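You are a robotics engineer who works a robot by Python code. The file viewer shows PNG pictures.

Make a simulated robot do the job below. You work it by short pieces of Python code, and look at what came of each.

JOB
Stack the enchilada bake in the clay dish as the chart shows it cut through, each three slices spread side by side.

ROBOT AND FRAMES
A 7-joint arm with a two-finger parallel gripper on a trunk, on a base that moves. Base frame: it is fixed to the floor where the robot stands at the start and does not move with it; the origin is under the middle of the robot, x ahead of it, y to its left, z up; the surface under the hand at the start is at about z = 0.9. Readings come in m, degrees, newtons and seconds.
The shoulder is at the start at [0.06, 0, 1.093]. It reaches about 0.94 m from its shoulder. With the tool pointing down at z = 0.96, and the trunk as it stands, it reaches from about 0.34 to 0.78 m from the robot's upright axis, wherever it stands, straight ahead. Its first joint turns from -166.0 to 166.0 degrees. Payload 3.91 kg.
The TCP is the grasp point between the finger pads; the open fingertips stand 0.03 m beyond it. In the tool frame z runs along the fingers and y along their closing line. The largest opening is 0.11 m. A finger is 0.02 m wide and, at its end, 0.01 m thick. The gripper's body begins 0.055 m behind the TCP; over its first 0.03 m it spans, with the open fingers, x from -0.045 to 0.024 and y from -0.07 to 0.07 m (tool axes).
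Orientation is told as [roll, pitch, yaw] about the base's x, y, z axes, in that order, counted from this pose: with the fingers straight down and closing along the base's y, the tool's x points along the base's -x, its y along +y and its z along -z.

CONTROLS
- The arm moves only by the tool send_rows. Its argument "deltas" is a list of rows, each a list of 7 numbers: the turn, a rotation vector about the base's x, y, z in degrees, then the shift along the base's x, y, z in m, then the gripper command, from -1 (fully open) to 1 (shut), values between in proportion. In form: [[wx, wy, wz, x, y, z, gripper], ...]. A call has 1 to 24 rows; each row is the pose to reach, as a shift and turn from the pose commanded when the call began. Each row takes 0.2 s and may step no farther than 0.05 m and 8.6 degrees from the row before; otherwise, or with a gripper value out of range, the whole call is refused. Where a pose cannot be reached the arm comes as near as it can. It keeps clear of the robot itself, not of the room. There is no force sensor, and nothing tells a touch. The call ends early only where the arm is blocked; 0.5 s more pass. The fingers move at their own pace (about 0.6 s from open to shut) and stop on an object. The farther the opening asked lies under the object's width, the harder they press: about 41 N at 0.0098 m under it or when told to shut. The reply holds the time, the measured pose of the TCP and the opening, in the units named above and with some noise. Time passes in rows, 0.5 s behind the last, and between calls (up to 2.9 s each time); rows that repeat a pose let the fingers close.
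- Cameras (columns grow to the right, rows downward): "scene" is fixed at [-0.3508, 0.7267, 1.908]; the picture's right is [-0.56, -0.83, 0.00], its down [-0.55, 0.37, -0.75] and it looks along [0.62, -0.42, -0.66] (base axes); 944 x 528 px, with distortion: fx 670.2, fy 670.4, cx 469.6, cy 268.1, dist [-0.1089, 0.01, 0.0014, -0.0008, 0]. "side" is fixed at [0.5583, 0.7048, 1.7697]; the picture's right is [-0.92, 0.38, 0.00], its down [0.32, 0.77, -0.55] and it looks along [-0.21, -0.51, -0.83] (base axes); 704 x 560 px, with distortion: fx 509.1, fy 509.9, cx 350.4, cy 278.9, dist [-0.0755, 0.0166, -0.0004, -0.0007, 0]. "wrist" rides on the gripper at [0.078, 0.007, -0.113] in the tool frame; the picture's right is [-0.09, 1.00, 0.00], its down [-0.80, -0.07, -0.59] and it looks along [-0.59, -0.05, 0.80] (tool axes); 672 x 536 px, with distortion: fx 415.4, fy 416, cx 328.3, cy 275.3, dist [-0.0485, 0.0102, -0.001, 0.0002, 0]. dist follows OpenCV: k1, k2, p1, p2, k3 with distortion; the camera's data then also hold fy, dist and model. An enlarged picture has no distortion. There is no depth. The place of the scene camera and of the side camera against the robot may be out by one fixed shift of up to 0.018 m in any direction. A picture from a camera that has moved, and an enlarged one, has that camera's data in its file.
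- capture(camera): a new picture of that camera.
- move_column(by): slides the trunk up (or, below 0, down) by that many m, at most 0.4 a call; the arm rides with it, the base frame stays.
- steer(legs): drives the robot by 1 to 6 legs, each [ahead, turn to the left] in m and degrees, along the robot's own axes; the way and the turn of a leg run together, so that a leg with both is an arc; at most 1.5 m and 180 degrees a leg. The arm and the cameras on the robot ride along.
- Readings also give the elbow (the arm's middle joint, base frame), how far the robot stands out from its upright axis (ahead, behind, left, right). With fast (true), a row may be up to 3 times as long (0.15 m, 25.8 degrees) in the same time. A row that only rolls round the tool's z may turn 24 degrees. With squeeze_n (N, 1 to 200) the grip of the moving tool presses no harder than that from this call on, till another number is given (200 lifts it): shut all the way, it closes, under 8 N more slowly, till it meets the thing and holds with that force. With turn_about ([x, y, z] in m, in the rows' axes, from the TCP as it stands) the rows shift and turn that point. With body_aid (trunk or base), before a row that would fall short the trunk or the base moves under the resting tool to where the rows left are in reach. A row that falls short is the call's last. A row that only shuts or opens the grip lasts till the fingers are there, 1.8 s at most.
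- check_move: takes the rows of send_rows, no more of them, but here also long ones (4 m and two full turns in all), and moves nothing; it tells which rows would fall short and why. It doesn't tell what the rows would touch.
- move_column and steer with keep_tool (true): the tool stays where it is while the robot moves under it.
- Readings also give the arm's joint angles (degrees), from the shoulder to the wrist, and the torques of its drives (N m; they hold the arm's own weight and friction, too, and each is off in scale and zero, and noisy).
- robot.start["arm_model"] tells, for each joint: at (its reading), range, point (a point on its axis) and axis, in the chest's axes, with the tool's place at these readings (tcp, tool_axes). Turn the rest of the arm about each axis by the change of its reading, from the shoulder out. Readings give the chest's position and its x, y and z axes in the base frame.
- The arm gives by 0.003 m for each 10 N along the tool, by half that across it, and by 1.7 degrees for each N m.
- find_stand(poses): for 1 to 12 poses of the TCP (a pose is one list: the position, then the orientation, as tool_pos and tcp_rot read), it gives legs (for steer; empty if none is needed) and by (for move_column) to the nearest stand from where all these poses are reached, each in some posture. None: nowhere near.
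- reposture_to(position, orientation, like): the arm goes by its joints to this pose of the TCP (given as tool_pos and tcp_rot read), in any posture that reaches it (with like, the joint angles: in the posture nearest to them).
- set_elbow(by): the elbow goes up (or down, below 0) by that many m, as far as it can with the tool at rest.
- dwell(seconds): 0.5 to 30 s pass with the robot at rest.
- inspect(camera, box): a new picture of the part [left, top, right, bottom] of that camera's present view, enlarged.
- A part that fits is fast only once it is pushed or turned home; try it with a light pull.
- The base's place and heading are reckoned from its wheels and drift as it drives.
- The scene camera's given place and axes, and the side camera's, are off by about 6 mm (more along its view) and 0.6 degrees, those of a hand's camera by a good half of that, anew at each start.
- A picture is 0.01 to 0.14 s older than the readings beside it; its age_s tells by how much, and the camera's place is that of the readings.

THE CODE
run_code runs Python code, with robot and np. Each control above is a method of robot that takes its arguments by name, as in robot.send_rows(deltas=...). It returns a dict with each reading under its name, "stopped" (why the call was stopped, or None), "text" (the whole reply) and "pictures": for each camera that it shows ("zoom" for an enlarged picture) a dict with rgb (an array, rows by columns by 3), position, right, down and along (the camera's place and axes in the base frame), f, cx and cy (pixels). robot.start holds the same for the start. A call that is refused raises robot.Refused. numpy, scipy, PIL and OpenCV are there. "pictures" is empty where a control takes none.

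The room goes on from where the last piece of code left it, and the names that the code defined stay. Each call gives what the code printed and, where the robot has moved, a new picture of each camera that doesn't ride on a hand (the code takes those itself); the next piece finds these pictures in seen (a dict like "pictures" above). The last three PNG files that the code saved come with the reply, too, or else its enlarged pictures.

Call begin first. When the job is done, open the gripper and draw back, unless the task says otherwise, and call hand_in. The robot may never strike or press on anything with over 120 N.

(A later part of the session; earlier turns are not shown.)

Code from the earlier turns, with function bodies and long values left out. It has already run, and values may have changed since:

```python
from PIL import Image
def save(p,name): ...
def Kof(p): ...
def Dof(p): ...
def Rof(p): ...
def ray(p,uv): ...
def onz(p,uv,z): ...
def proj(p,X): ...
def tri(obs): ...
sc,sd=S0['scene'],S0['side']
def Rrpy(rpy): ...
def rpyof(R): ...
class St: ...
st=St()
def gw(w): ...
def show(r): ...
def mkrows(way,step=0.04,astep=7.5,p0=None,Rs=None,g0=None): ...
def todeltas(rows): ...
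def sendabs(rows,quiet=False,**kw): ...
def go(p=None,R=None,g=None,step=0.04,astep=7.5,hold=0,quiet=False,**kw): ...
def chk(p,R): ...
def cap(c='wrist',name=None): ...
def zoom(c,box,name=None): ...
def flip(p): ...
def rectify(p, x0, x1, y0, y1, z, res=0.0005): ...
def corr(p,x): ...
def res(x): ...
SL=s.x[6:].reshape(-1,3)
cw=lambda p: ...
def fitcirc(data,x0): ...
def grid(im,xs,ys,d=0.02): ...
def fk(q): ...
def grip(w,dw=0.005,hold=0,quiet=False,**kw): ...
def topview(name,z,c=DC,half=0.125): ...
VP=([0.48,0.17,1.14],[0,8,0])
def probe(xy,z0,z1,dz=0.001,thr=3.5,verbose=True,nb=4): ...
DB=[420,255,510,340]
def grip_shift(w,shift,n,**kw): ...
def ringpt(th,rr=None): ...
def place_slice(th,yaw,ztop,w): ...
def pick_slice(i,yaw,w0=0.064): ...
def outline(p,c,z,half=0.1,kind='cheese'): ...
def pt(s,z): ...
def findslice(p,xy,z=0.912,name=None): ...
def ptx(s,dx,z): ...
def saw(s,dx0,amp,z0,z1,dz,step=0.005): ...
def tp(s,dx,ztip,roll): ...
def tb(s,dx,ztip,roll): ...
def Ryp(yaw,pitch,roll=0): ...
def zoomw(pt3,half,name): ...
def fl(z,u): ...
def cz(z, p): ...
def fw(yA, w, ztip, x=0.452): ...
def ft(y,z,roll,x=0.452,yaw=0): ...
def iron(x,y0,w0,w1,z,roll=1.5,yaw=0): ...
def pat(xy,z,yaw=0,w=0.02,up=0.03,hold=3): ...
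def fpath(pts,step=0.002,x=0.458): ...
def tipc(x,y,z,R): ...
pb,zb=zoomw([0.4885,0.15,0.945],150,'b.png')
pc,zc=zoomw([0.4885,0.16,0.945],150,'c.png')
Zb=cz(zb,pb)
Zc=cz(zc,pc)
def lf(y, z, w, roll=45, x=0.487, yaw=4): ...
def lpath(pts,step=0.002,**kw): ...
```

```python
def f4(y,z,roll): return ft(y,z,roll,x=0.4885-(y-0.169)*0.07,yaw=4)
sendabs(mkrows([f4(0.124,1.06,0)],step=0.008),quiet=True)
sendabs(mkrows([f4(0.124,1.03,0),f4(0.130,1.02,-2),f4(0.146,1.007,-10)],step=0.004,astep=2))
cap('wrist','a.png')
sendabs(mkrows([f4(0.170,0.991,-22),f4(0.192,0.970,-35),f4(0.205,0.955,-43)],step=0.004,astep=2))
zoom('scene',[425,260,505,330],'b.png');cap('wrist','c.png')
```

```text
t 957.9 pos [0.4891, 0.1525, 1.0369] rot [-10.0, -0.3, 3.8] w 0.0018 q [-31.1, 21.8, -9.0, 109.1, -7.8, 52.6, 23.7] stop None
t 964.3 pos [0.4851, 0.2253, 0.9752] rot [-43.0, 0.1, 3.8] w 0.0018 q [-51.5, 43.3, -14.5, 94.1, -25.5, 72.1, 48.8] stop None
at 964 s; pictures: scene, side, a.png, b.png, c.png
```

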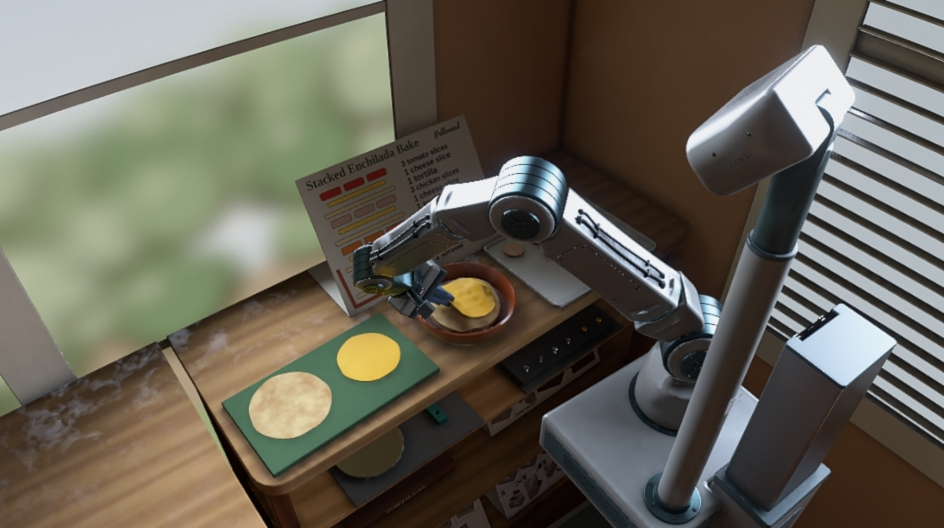

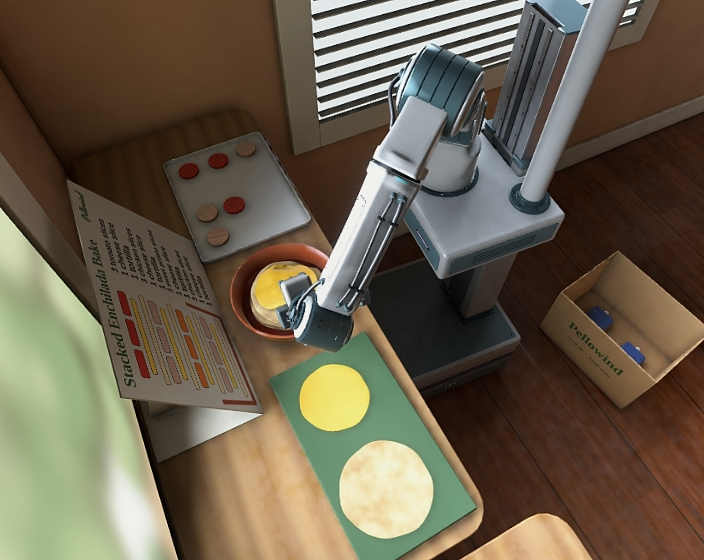

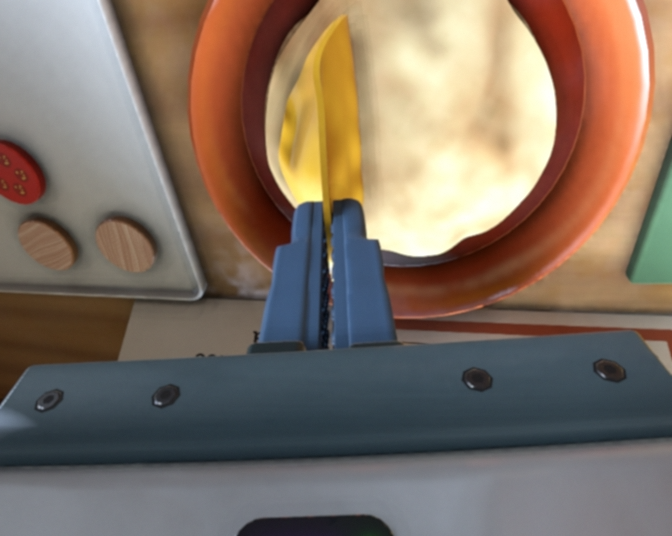

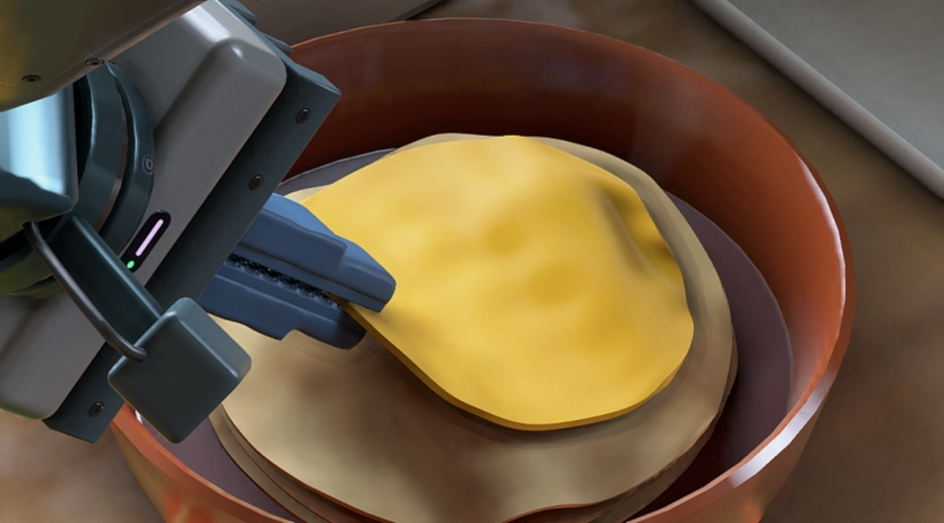

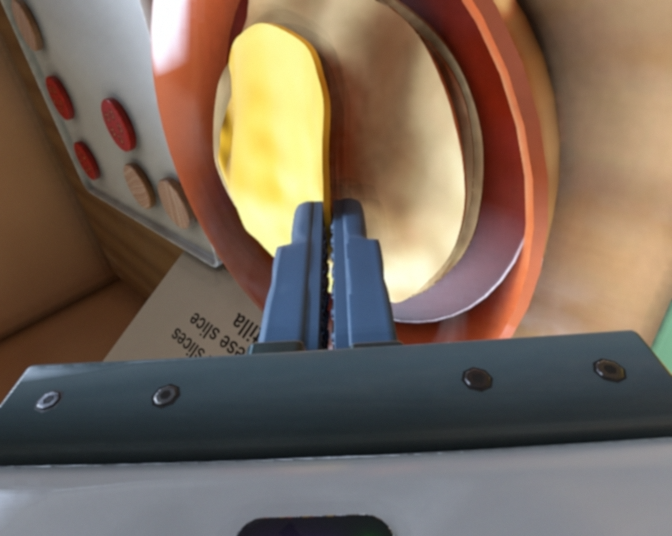

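```python
sendabs(mkrows([f4(0.212,0.9475,-45)],step=0.003,astep=2))
grip(0.009,dw=0.004,hold=1)
sendabs(mkrows([f4(0.229,0.960,-45),f4(0.245,0.985,-40),f4(0.235,1.02,-15)],step=0.008,astep=5))
go(*VP,g=-1)
p=topview('a.png',0.936)
zoom('scene',DB,'b.png'); zoom('side',[230,240,345,340],'c.png')
```

```text
t 965.4 pos [0.4844, 0.234, 0.9685] rot [-44.7, -0.1, 3.8] w 0.0018 q [-52.4, 45.5, -14.6, 92.3, -25.7, 73.4, 49.9] stop None
t 966.6 pos [0.4841, 0.2339, 0.968] rot [-45.1, 0.2, 3.8] w 0.0088 q [-52.4, 45.7, -14.6, 92.1, -25.7, 73.9, 49.7] stop None
  tq [-0.3, -19.7, -2.17, -5.65, -0.53, 0.76, 0.06]
t 969.8 pos [0.4834, 0.2442, 1.048] rot [-15.2, 0.0, 3.9] w 0.0088 q [-41.3, 27.4, -8.0, 98.5, -10.7, 62.4, 35.5] stop None
t 971.3 pos [0.4809, 0.1692, 1.1388] rot [-0.1, 7.8, 0.1] w 0.1099 q [-26.5, 16.8, -7.1, 97.8, 4.8, 73.2, 17.7] stop None
at 971 s; pictures: scene, side, a.png, b.png, c.png
```

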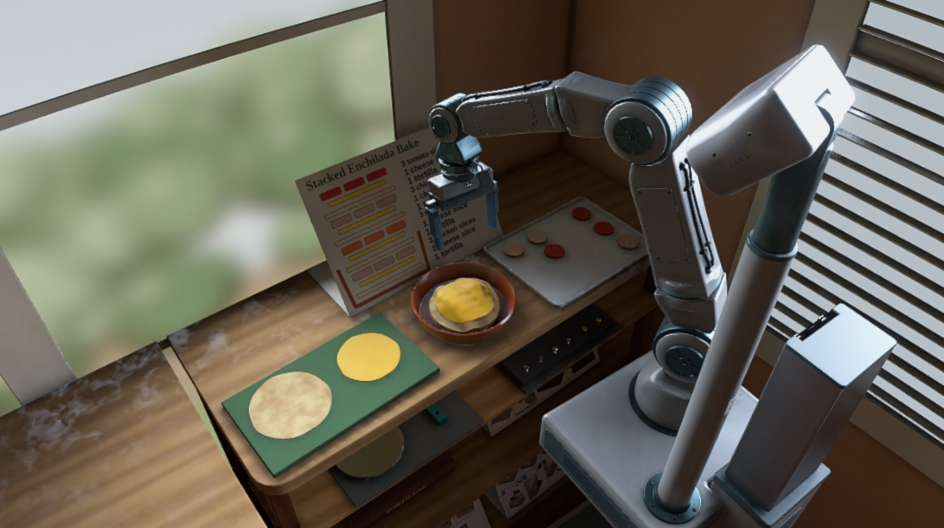

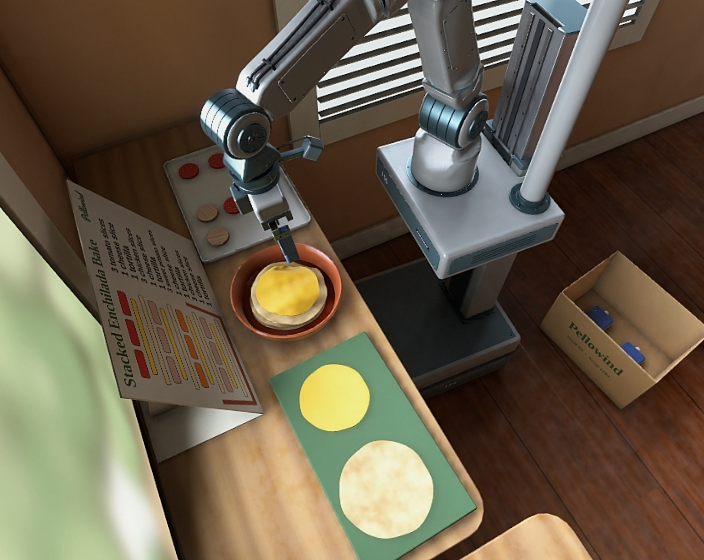

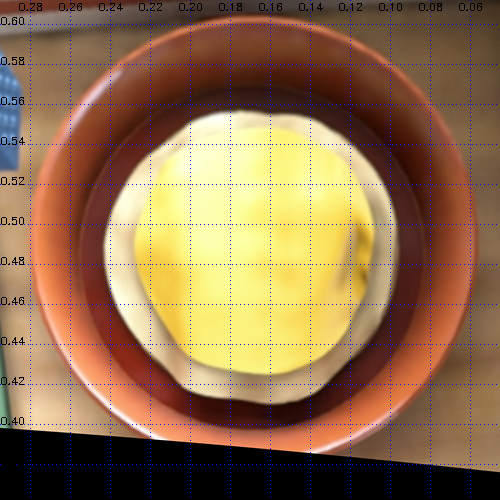

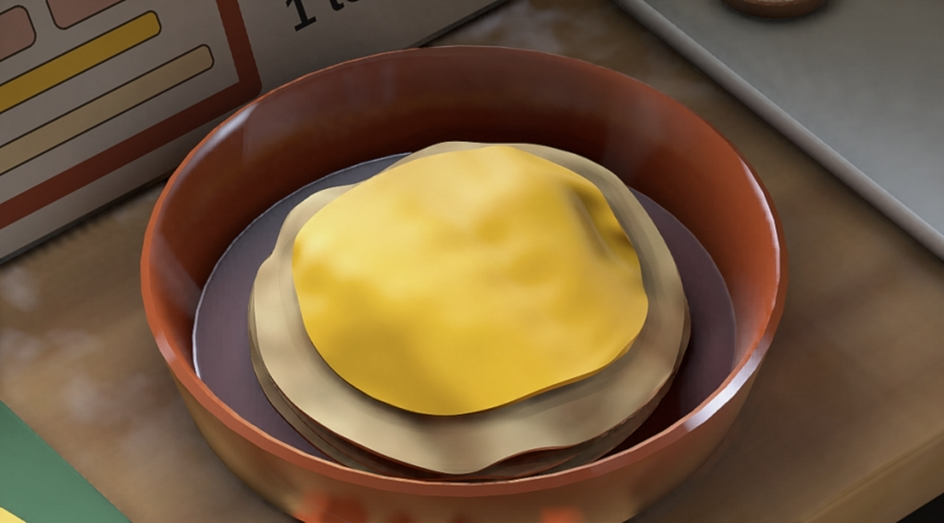

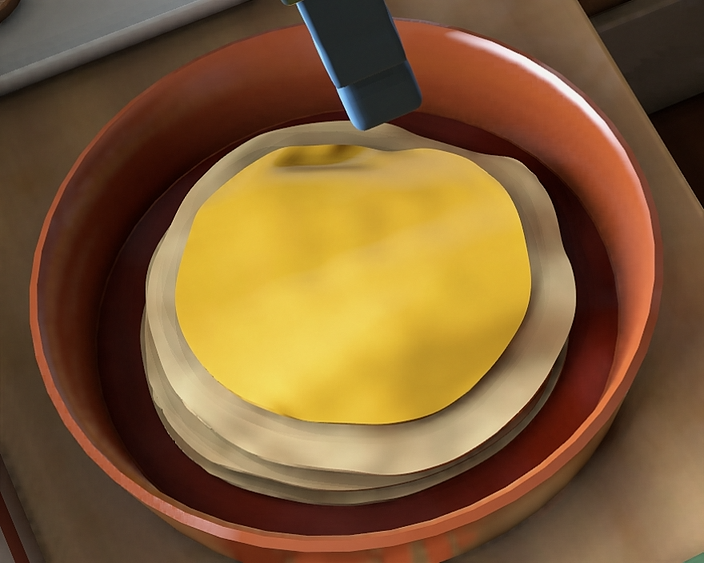

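```python
r=pat((0.4885,0.166),0.9635,yaw=0,w=0.096);print(r['joint torques'])
for th in (66,-54,186):
    t=ringpt(th)
    go([*t,0.99],[0,0,6],g=gw(0.01),quiet=True)
    go([*t,0.976],step=0.007,quiet=True)
    o=probe(t,0.974,0.962,thr=2.0)
    go([*t,0.99],step=0.01,quiet=True)
go(*VP,g=-1)
p=topview('a.png',0.936)
zoom('scene',DB,'b.png')
```

```text
[-0.88, -14.58, -0.21, -6.04, 0.0, 0.03, 0.02]
0.9740 -0.5mm -0.0N | 0.9730 -1.3mm -0.1N | 0.9720 -1.8mm -0.2N | 0.9710 -1.0mm -0.4N | 0.9700 -0.8mm -0.4N | 0.9690 -0.7mm -0.2N | 0.9680 -1.0mm -0.0N | 0.9670 -0.4mm 0.2N | 0.9660 -0.4mm -0.0N | 0.9650 0.2mm 1.0N | 0.9640 1.0mm 2.1N
0.9740 0.6mm -0.0N | 0.9730 -0.6mm -0.2N | 0.9720 -0.2mm 0.4N | 0.9710 -1.8mm 0.1N | 0.9700 -0.8mm -0.6N | 0.9690 -0.5mm -0.7N | 0.9680 0.6mm 0.4N | 0.9670 -0.4mm 0.7N | 0.9660 -0.9mm -0.3N | 0.9650 -1.0mm 0.6N | 0.9640 -0.1mm 1.0N | 0.9630 0.8mm 2.0N | 0.9620 1.9mm 4.3N
0.9740 -2.5mm -0.0N | 0.9730 -1.0mm -0.1N | 0.9720 0.0mm -0.7N | 0.9710 -0.9mm -0.2N | 0.9700 0.4mm 0.1N | 0.9690 -0.6mm 0.3N | 0.9680 0.7mm 0.4N | 0.9670 -0.8mm 0.7N | 0.9660 0.2mm 0.5N | 0.9650 0.2mm 0.4N | 0.9640 1.0mm 1.8N | 0.9630 0.0mm 2.1N
t 1003.3 pos [0.4807, 0.1706, 1.1408] rot [-0.3, 8.0, -0.3] w 0.1098 q [-26.1, 16.8, -6.4, 97.1, 4.6, 73.8, 18.6] stop None
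at 1003 s; pictures: scene, side, a.png, b.png
```

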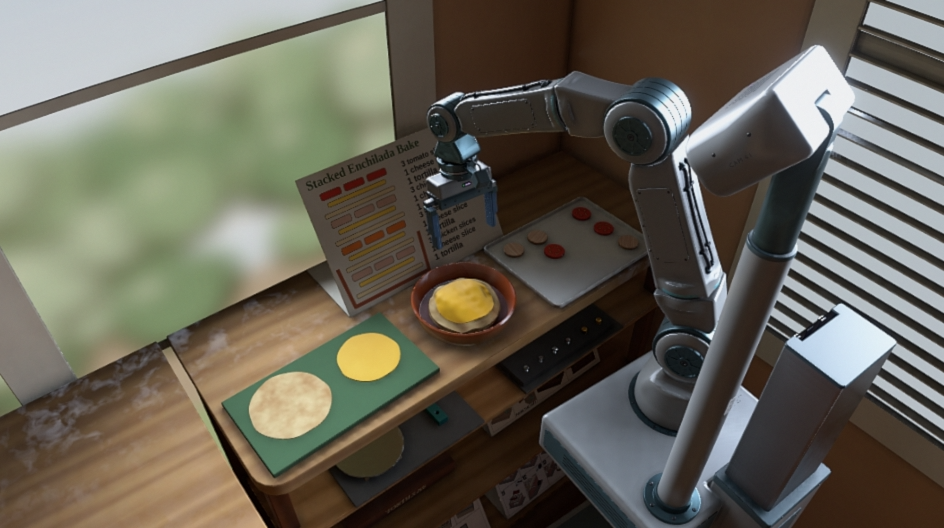

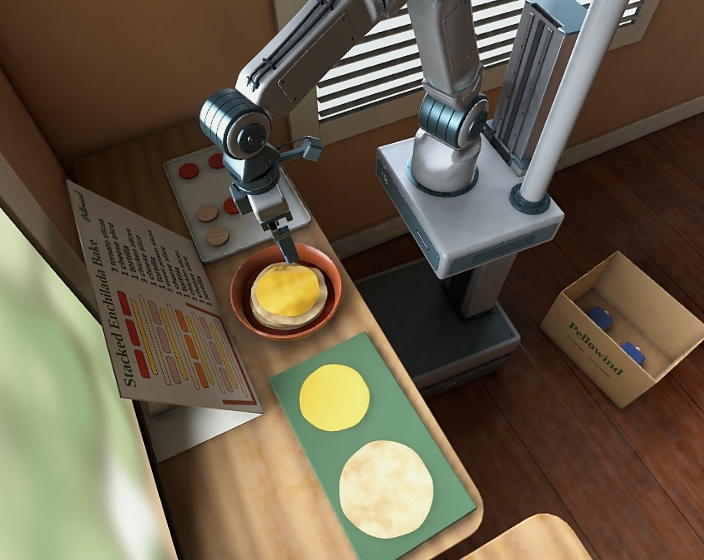

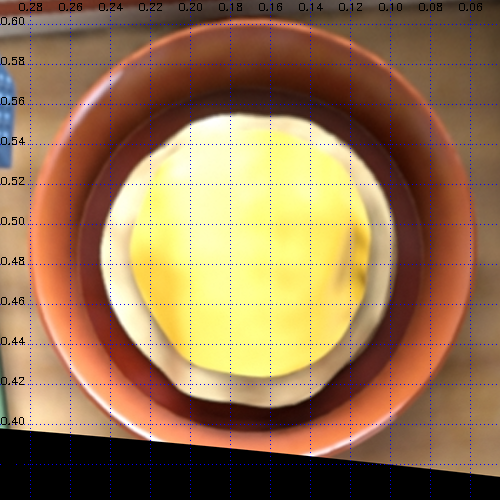

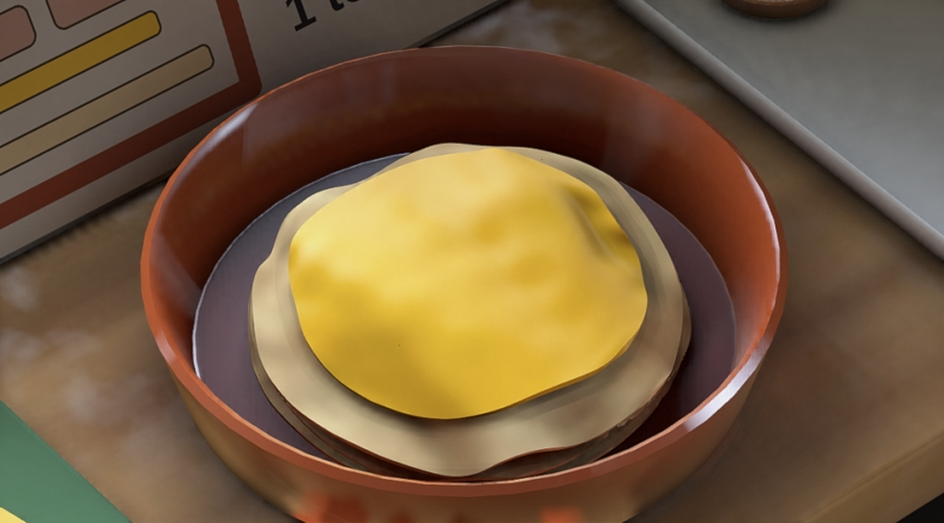

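```python
w=pick_slice(0,0,0.066)
place_slice(66,66,0.937,w)
zoom('scene',DB,'a.png')
```

```text
slice 0 ch [ 0.4508 -0.2708] [ 0.4504 -0.27  ] 0.05104512857099064
t 1013.8 pos [0.451, -0.2691, 0.9995] rot [-0.1, 0.1, 0.0] w 0.0449 q [18.0, 27.2, -20.7, 108.8, 12.7, 46.3, -45.5] stop None
t 1020.9 pos [0.5016, 0.1931, 0.9674] rot [-0.2, -0.4, 65.9] w 0.0449 q [-22.5, 29.4, 1.4, 109.0, -1.0, 41.2, -41.4] stop None
  tq [-0.7, -16.13, 0.6, -6.22, -0.11, 0.04, 0.07] [-0.35, -15.62, 0.12, -6.38, 0.04, 0.24, -0.02]
at 1024 s; pictures: scene, side, a.png
```

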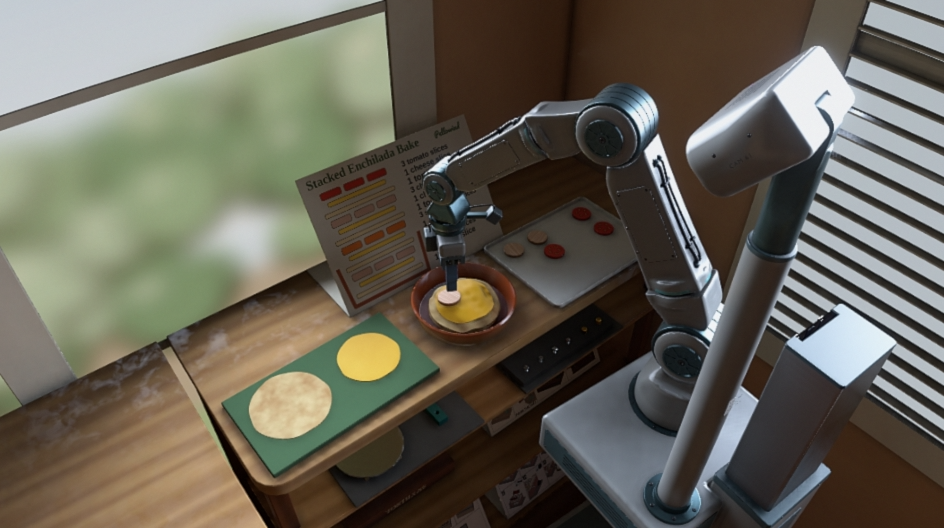

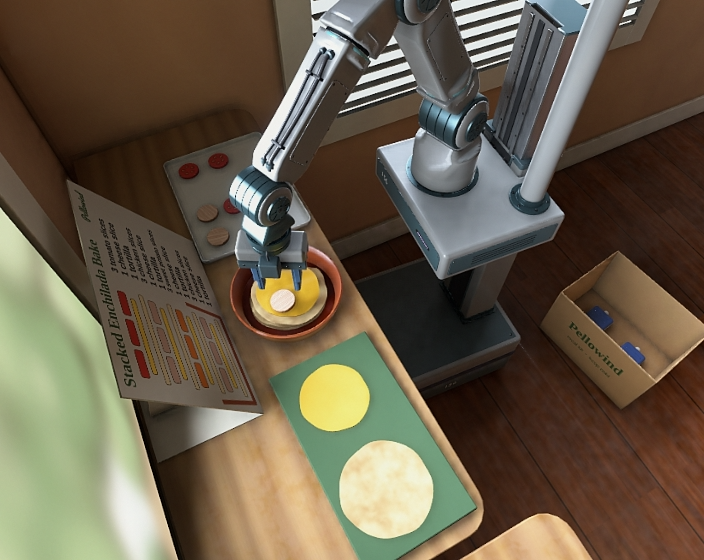

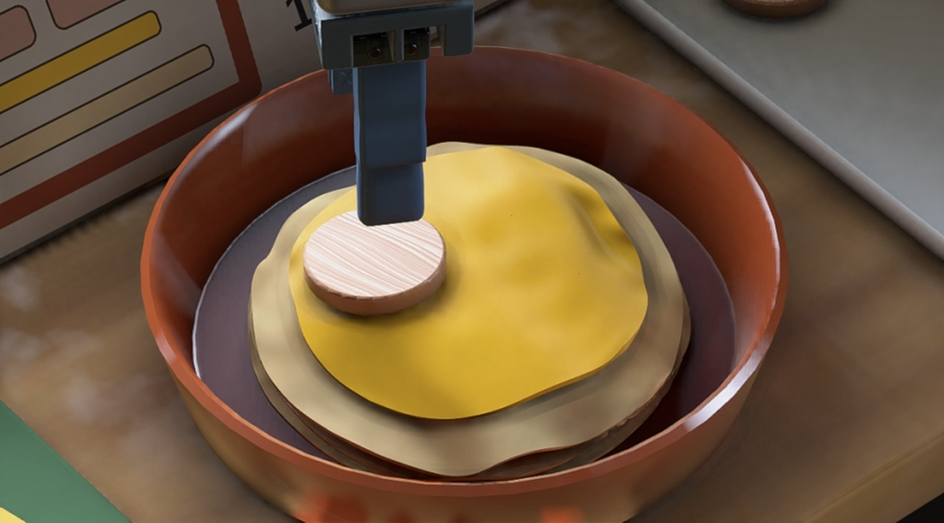

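```python
w=pick_slice(10,15,0.063)
go([0.53,-0.09,1.025],step=0.03,quiet=True)
place_slice(-54,-54,0.937,w)
zoom('scene',DB,'a.png')
```

```text
slice 10 ch [ 0.585 -0.105] [ 0.5854 -0.1033] 0.05039321652736887
t 1033.3 pos [0.5847, -0.1032, 0.9987] rot [0.0, 0.1, 15.1] w 0.0451 q [1.7, 33.8, -13.2, 95.7, 9.4, 51.6, -33.6] stop None
t 1039.7 pos [0.507, 0.1398, 0.9676] rot [-0.1, -0.2, -53.9] w 0.0451 q [-35.8, 29.9, -23.0, 111.5, 16.7, 41.8, 56.8] stop None
  tq [-0.36, -15.01, -1.77, -6.12, 0.1, 0.04, -0.01] [-0.15, -14.61, -1.2, -6.09, 0.13, 0.02, -0.02]
at 1043 s; pictures: scene, side, a.png
```

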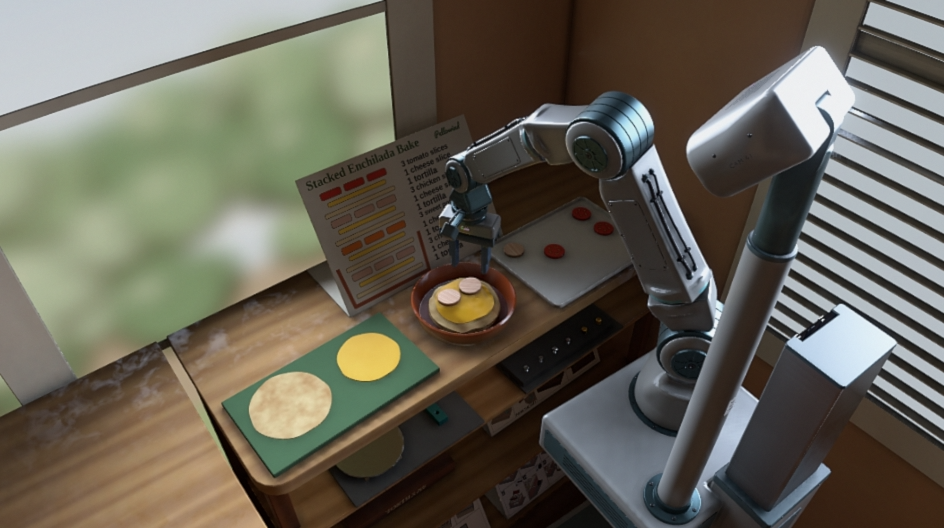

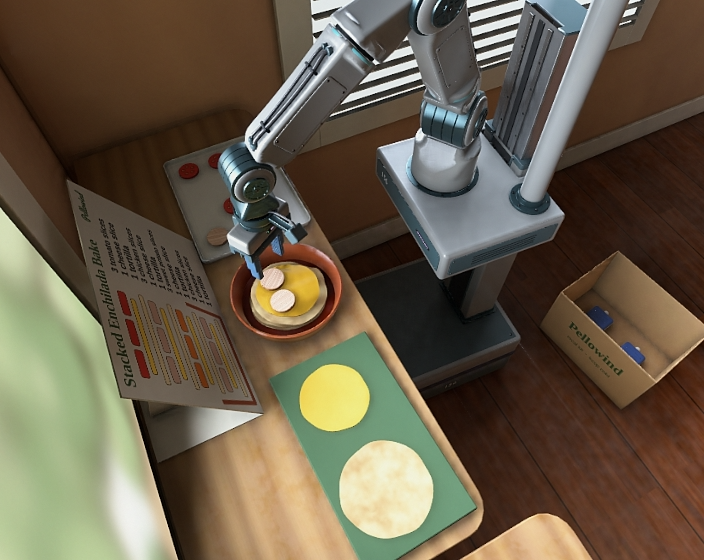

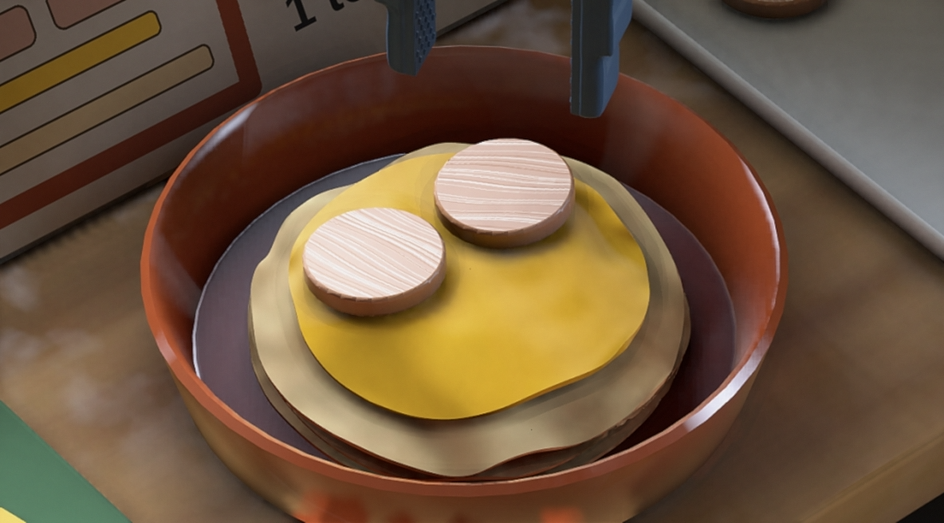

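```python
print(tri([(sc,(463,115)),(sd,(68,180))]))
print(tri([(sc,(295,180)),(sd,(120,398))]))
print(tri([(sc,(349,317)),(sd,(262,413))]))
print(onz(sd,(205,265),0.9), SL[11])
go([0.52,0.0,1.04],[0,0,10],quiet=True)
cap('wrist','a.png')
```

```text
(array([ 0.7624, -0.0101,  1.1794]), [0.0019383462269693037, 0.0019383462269693074])
(array([0.7363, 0.3995, 1.1775]), [0.003000164276180144, 0.0030001642761802675])
(array([0.5885, 0.3866, 0.9169]), [0.006072154954893632, 0.00607215495489347])
[0.6071 0.0235 0.9   ] [ 0.58   -0.031   0.9159]
at 1045 s; pictures: scene, side, a.png
```

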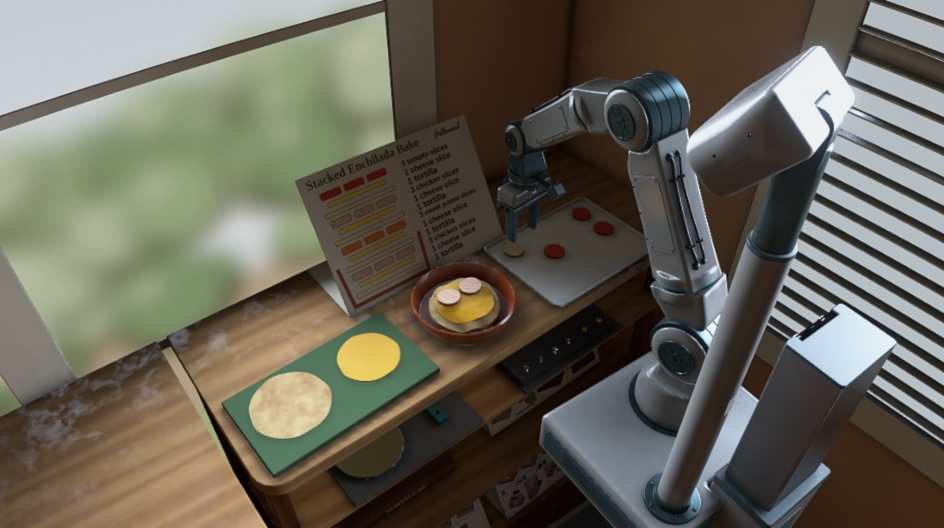

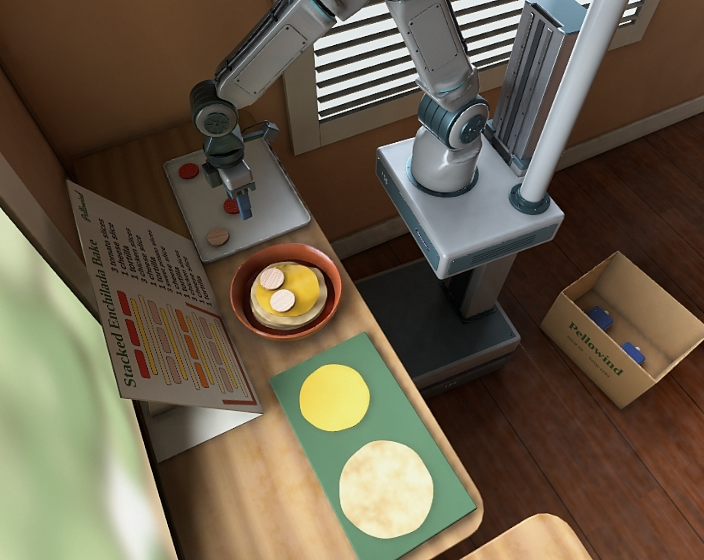

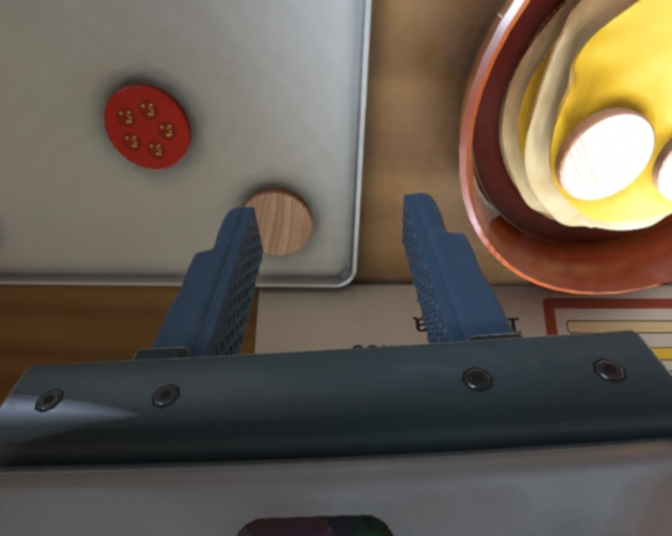

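```python
go([0.545,-0.03,1.04],[0,0,0],g=-1,quiet=True)
p=cap('wrist')
a,xs,ys=rectify(cw(p),0.50,0.66,-0.11,0.05,0.908);im=grid(a,xs,ys);save(im,'a.png')
Image.open('a.png').resize((800,800)).save('a.png')
```

```text
at 1046 s; pictures: scene, side, a.png
```

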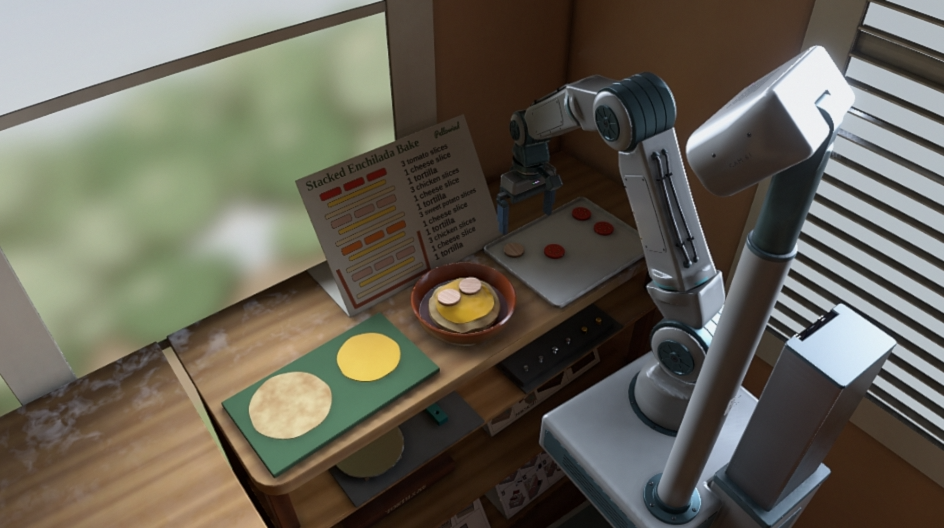

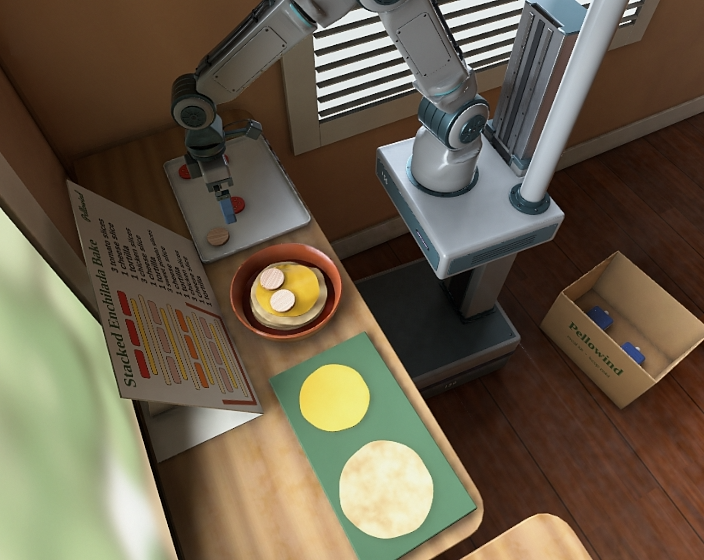

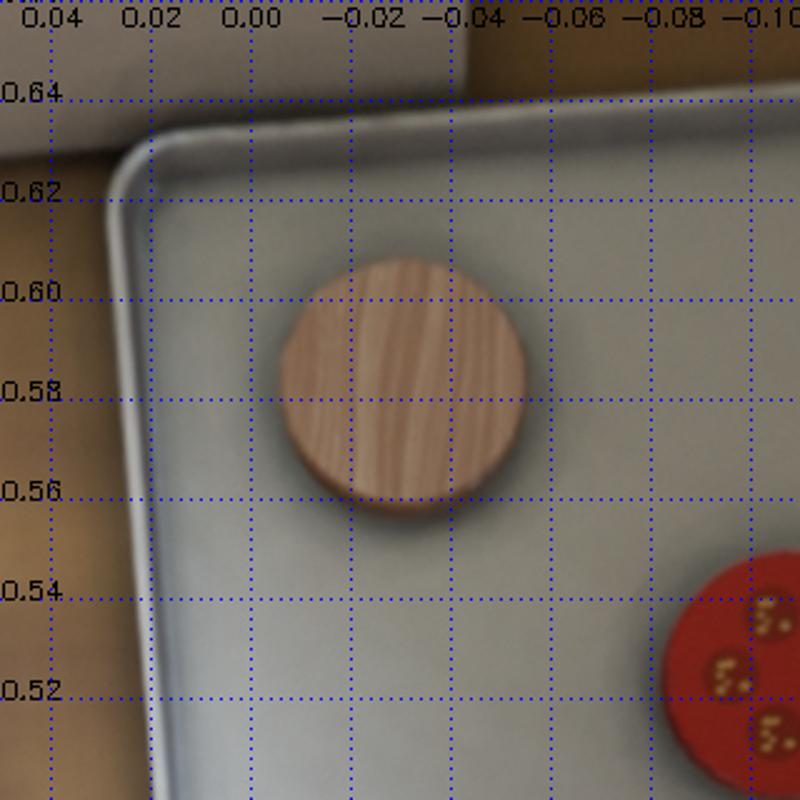

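```python
w=pick_slice(11,6,0.062)
go([0.52,-0.03,1.025],step=0.03,quiet=True)
place_slice(186,6,0.937,w)
go(*VP,g=-1,squeeze_n=200)
p=topview('a.png',0.945)
zoom('scene',DB,'b.png'); zoom('side',[230,240,345,340],'c.png')
```

```text
slice 11 ch [ 0.58  -0.031] [ 0.5796 -0.0292] 0.05022158859144951
t 1055.2 pos [0.5808, -0.0283, 0.9987] rot [-0.1, 0.1, 6.1] w 0.0448 q [-8.1, 32.1, -15.1, 98.9, 10.2, 50.4, -17.5] stop None
t 1061.0 pos [0.4586, 0.1606, 0.9683] rot [-0.1, 0.1, 6.1] w 0.0448 q [-31.6, 24.4, -11.3, 119.1, 7.5, 37.4, 9.1] stop None
  tq [-0.24, -13.75, -0.41, -5.93, 0.05, 0.01, -0.01] [-0.43, -13.78, -0.65, -5.56, 0.01, 0.04, 0.02]
t 1064.8 pos [0.479, 0.1698, 1.1399] rot [0.0, 8.1, 0.2] w 0.11 q [-31.2, 16.8, -12.8, 97.6, 6.5, 73.7, 16.1] stop None
at 1065 s; pictures: scene, side, a.png, b.png, c.png
```

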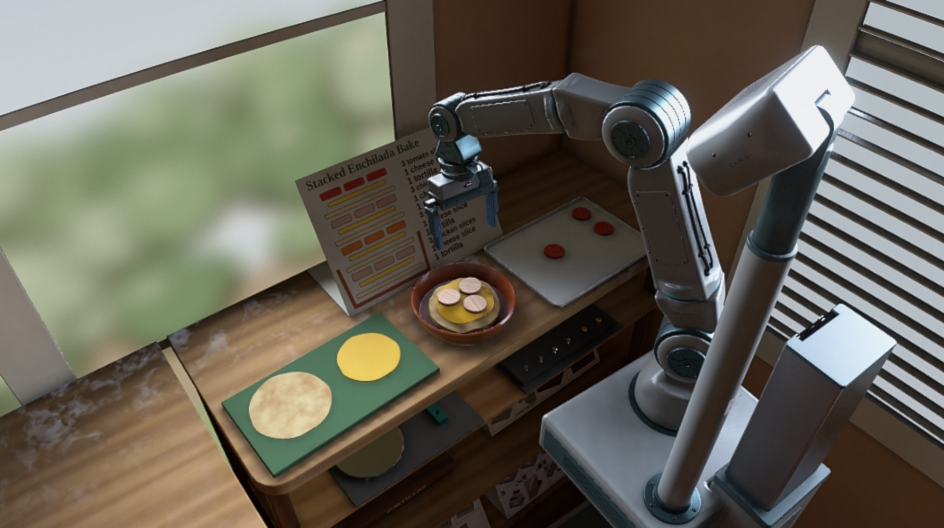

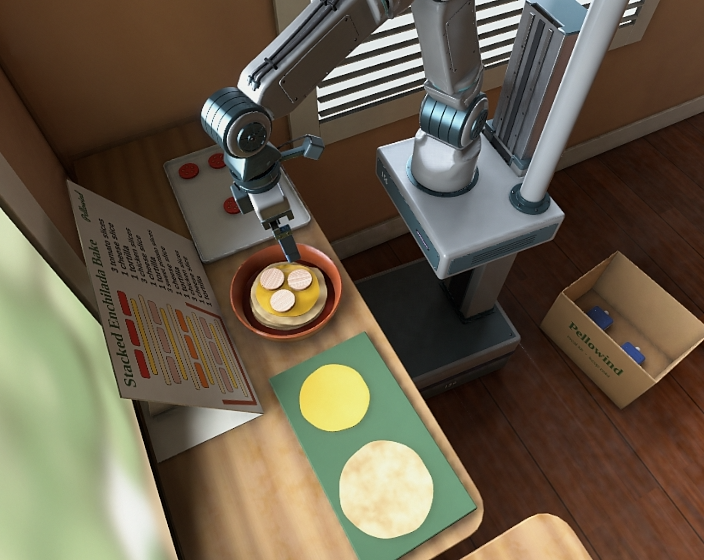

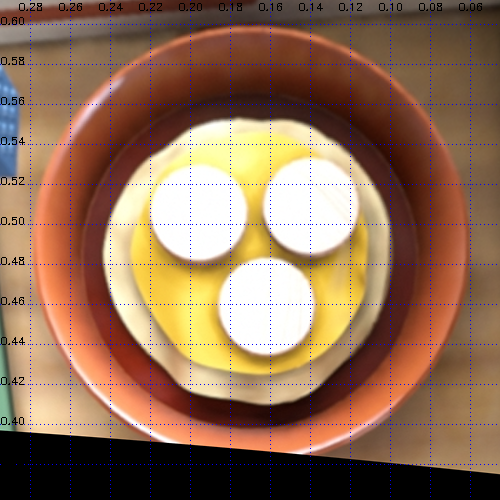

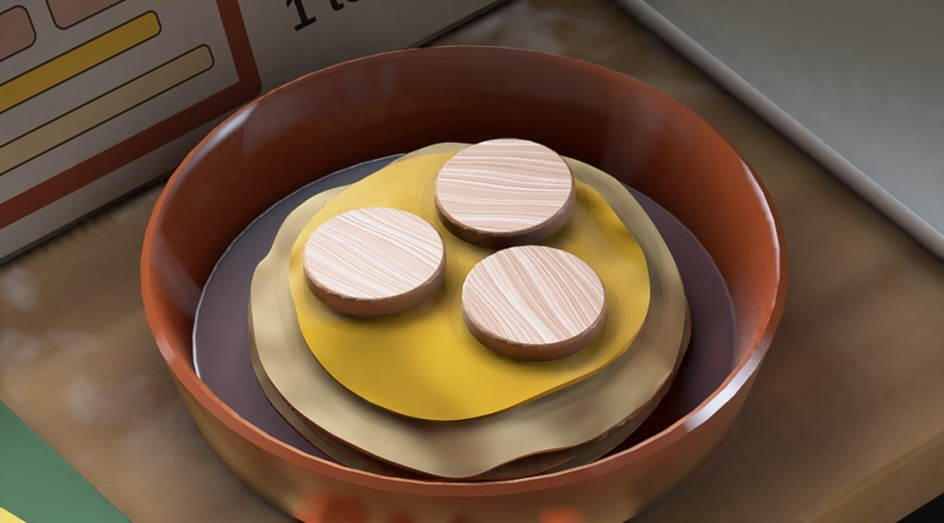

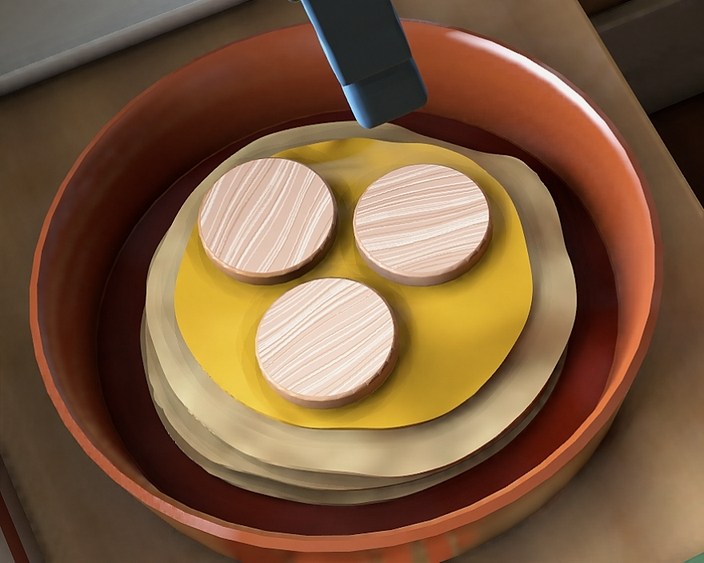

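```python
go([0.40,0.49,1.16],[0,15,0],g=-1)
p=cap('wrist','b.png')
a,xs,ys=rectify(cw(p),0.26,0.58,0.29,0.70,0.912);save(grid(a,xs,ys),'a.png')
pB=p
```

```text
t 1067.2 pos [0.3992, 0.4894, 1.1586] rot [-0.2, 15.1, 0.2] w 0.11 q [-53.1, 40.5, -3.5, 56.8, 13.7, 92.6, 49.5] stop None
at 1067 s; pictures: scene, side, b.png, a.png
```

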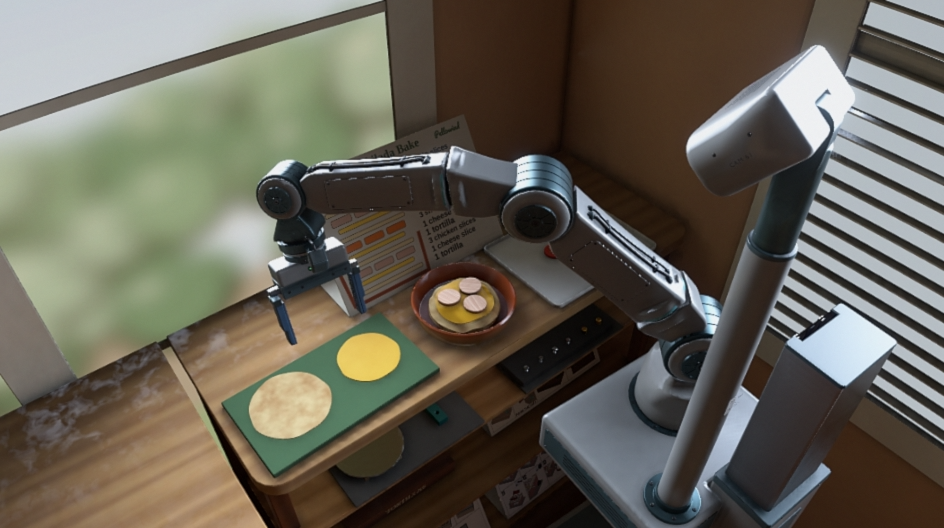

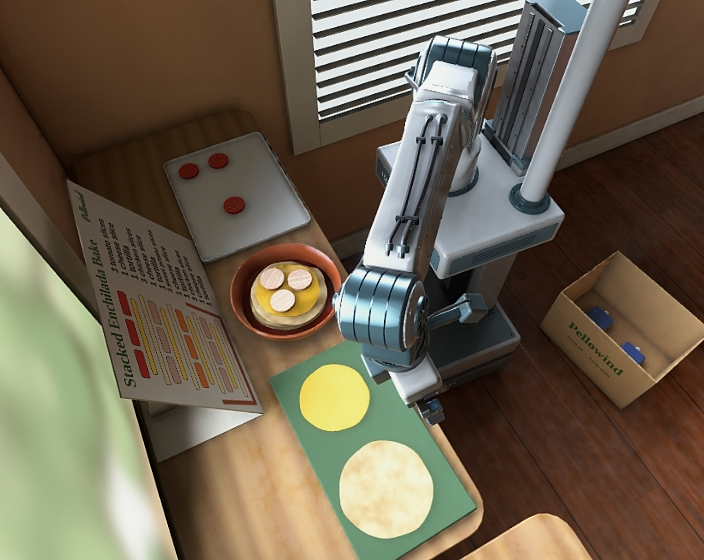

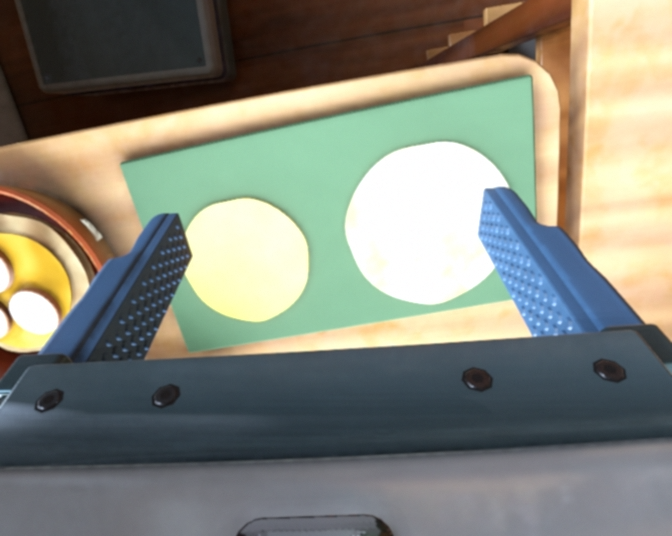

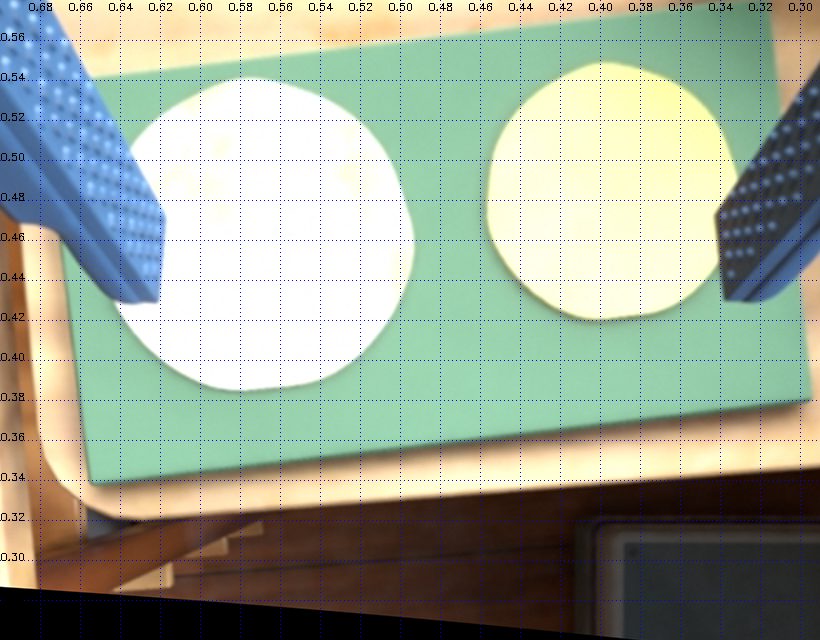

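```python
u=np.array([np.cos(np.radians(6.6)),np.sin(np.radians(6.6))]);v=np.array([-u[1],u[0]])
T4=np.array([0.461,0.571]);c=T4-0.028*u
go([*c,1.0],[0,0,6.6],g=gw(0.05),quiet=True)
go([*c,0.953],step=0.012,quiet=True)
o=probe(c,0.950,0.939,thr=2.2)
z=st.p[2]
go([*(c-0.03*u),z],step=0.005)
zoom('scene',[210,340,380,480],'a.png')
```

```text
0.9500 0.5mm -0.0N | 0.9490 1.5mm 0.2N | 0.9480 -0.7mm -0.4N | 0.9470 0.1mm 0.0N | 0.9460 0.5mm -0.6N | 0.9450 0.1mm 0.2N | 0.9440 -0.8mm -0.4N | 0.9430 0.7mm 4.1N
t 1076.1 pos [0.4038, 0.5643, 0.9459] rot [-0.2, 0.0, 6.6] w 0.0495 q [-61.4, 55.7, -5.6, 62.6, 5.0, 62.1, 49.3] stop None
at 1076 s; pictures: scene, side, a.png
```

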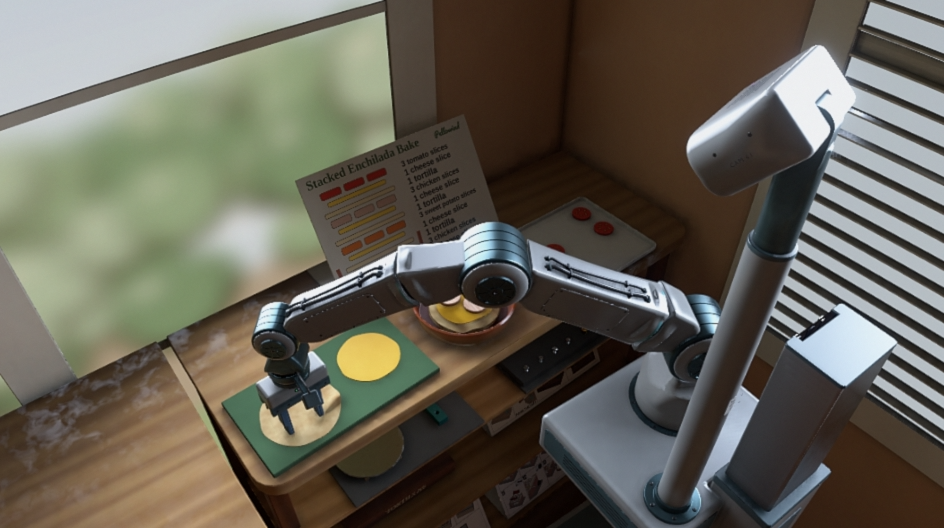

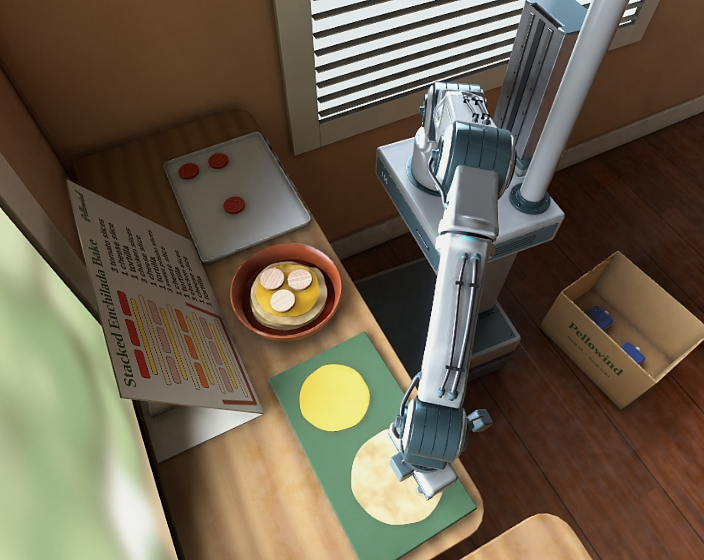

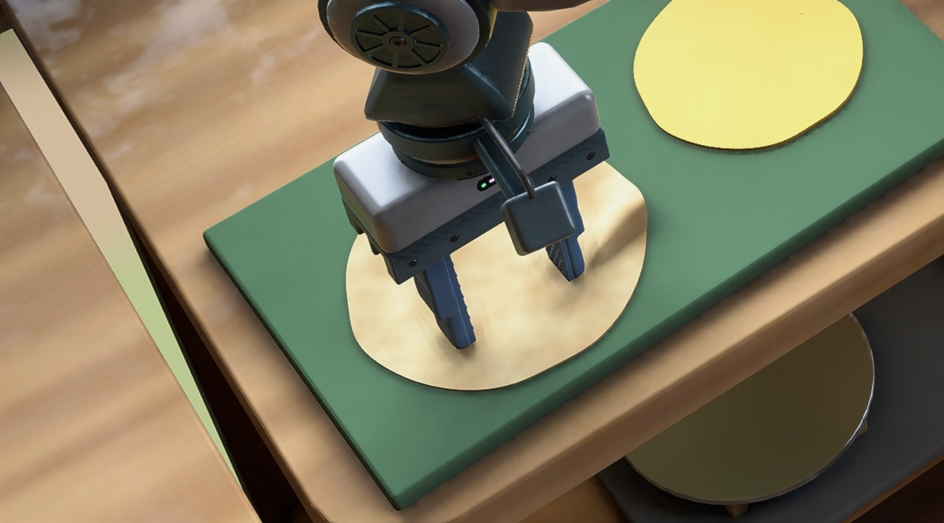

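```python
print(st.last['joint torques'])
go([*(c-0.03*u),0.948],step=0.003,quiet=True)
zoom('scene',[210,340,380,480],'a.png')
c2=c-0.025*u
go([*c2,0.949],quiet=True)
o=probe(c2,0.949,0.940,thr=1.8)
z=st.p[2]
go([*(c2-0.033*u),z],step=0.004);print(st.last['joint torques'])
zoom('scene',[210,340,380,480],'b.png')
go([st.p[0],st.p[1],0.955],step=0.004,quiet=True)
go([0.37,0.50,1.04],quiet=True)
zoom('scene',[210,340,380,480],'c.png')
```

```text
[-1.51, -20.93, -0.01, -6.17, 0.3, 0.28, 0.07]
0.9490 -0.5mm -0.0N | 0.9480 0.5mm 0.0N | 0.9470 0.6mm 0.2N | 0.9460 0.7mm 0.1N | 0.9450 1.8mm 0.3N | 0.9440 0.8mm 2.2N
t 1082.6 pos [0.3772, 0.5607, 0.9449] rot [-0.3, 0.0, 6.8] w 0.0495 q [-63.6, 53.0, -5.5, 68.1, 4.9, 59.4, 51.1] stop None
[-1.84, -20.14, 0.27, -5.89, 0.36, 0.15, 0.16]
at 1085 s; pictures: scene, side, a.png, b.png, c.png
```

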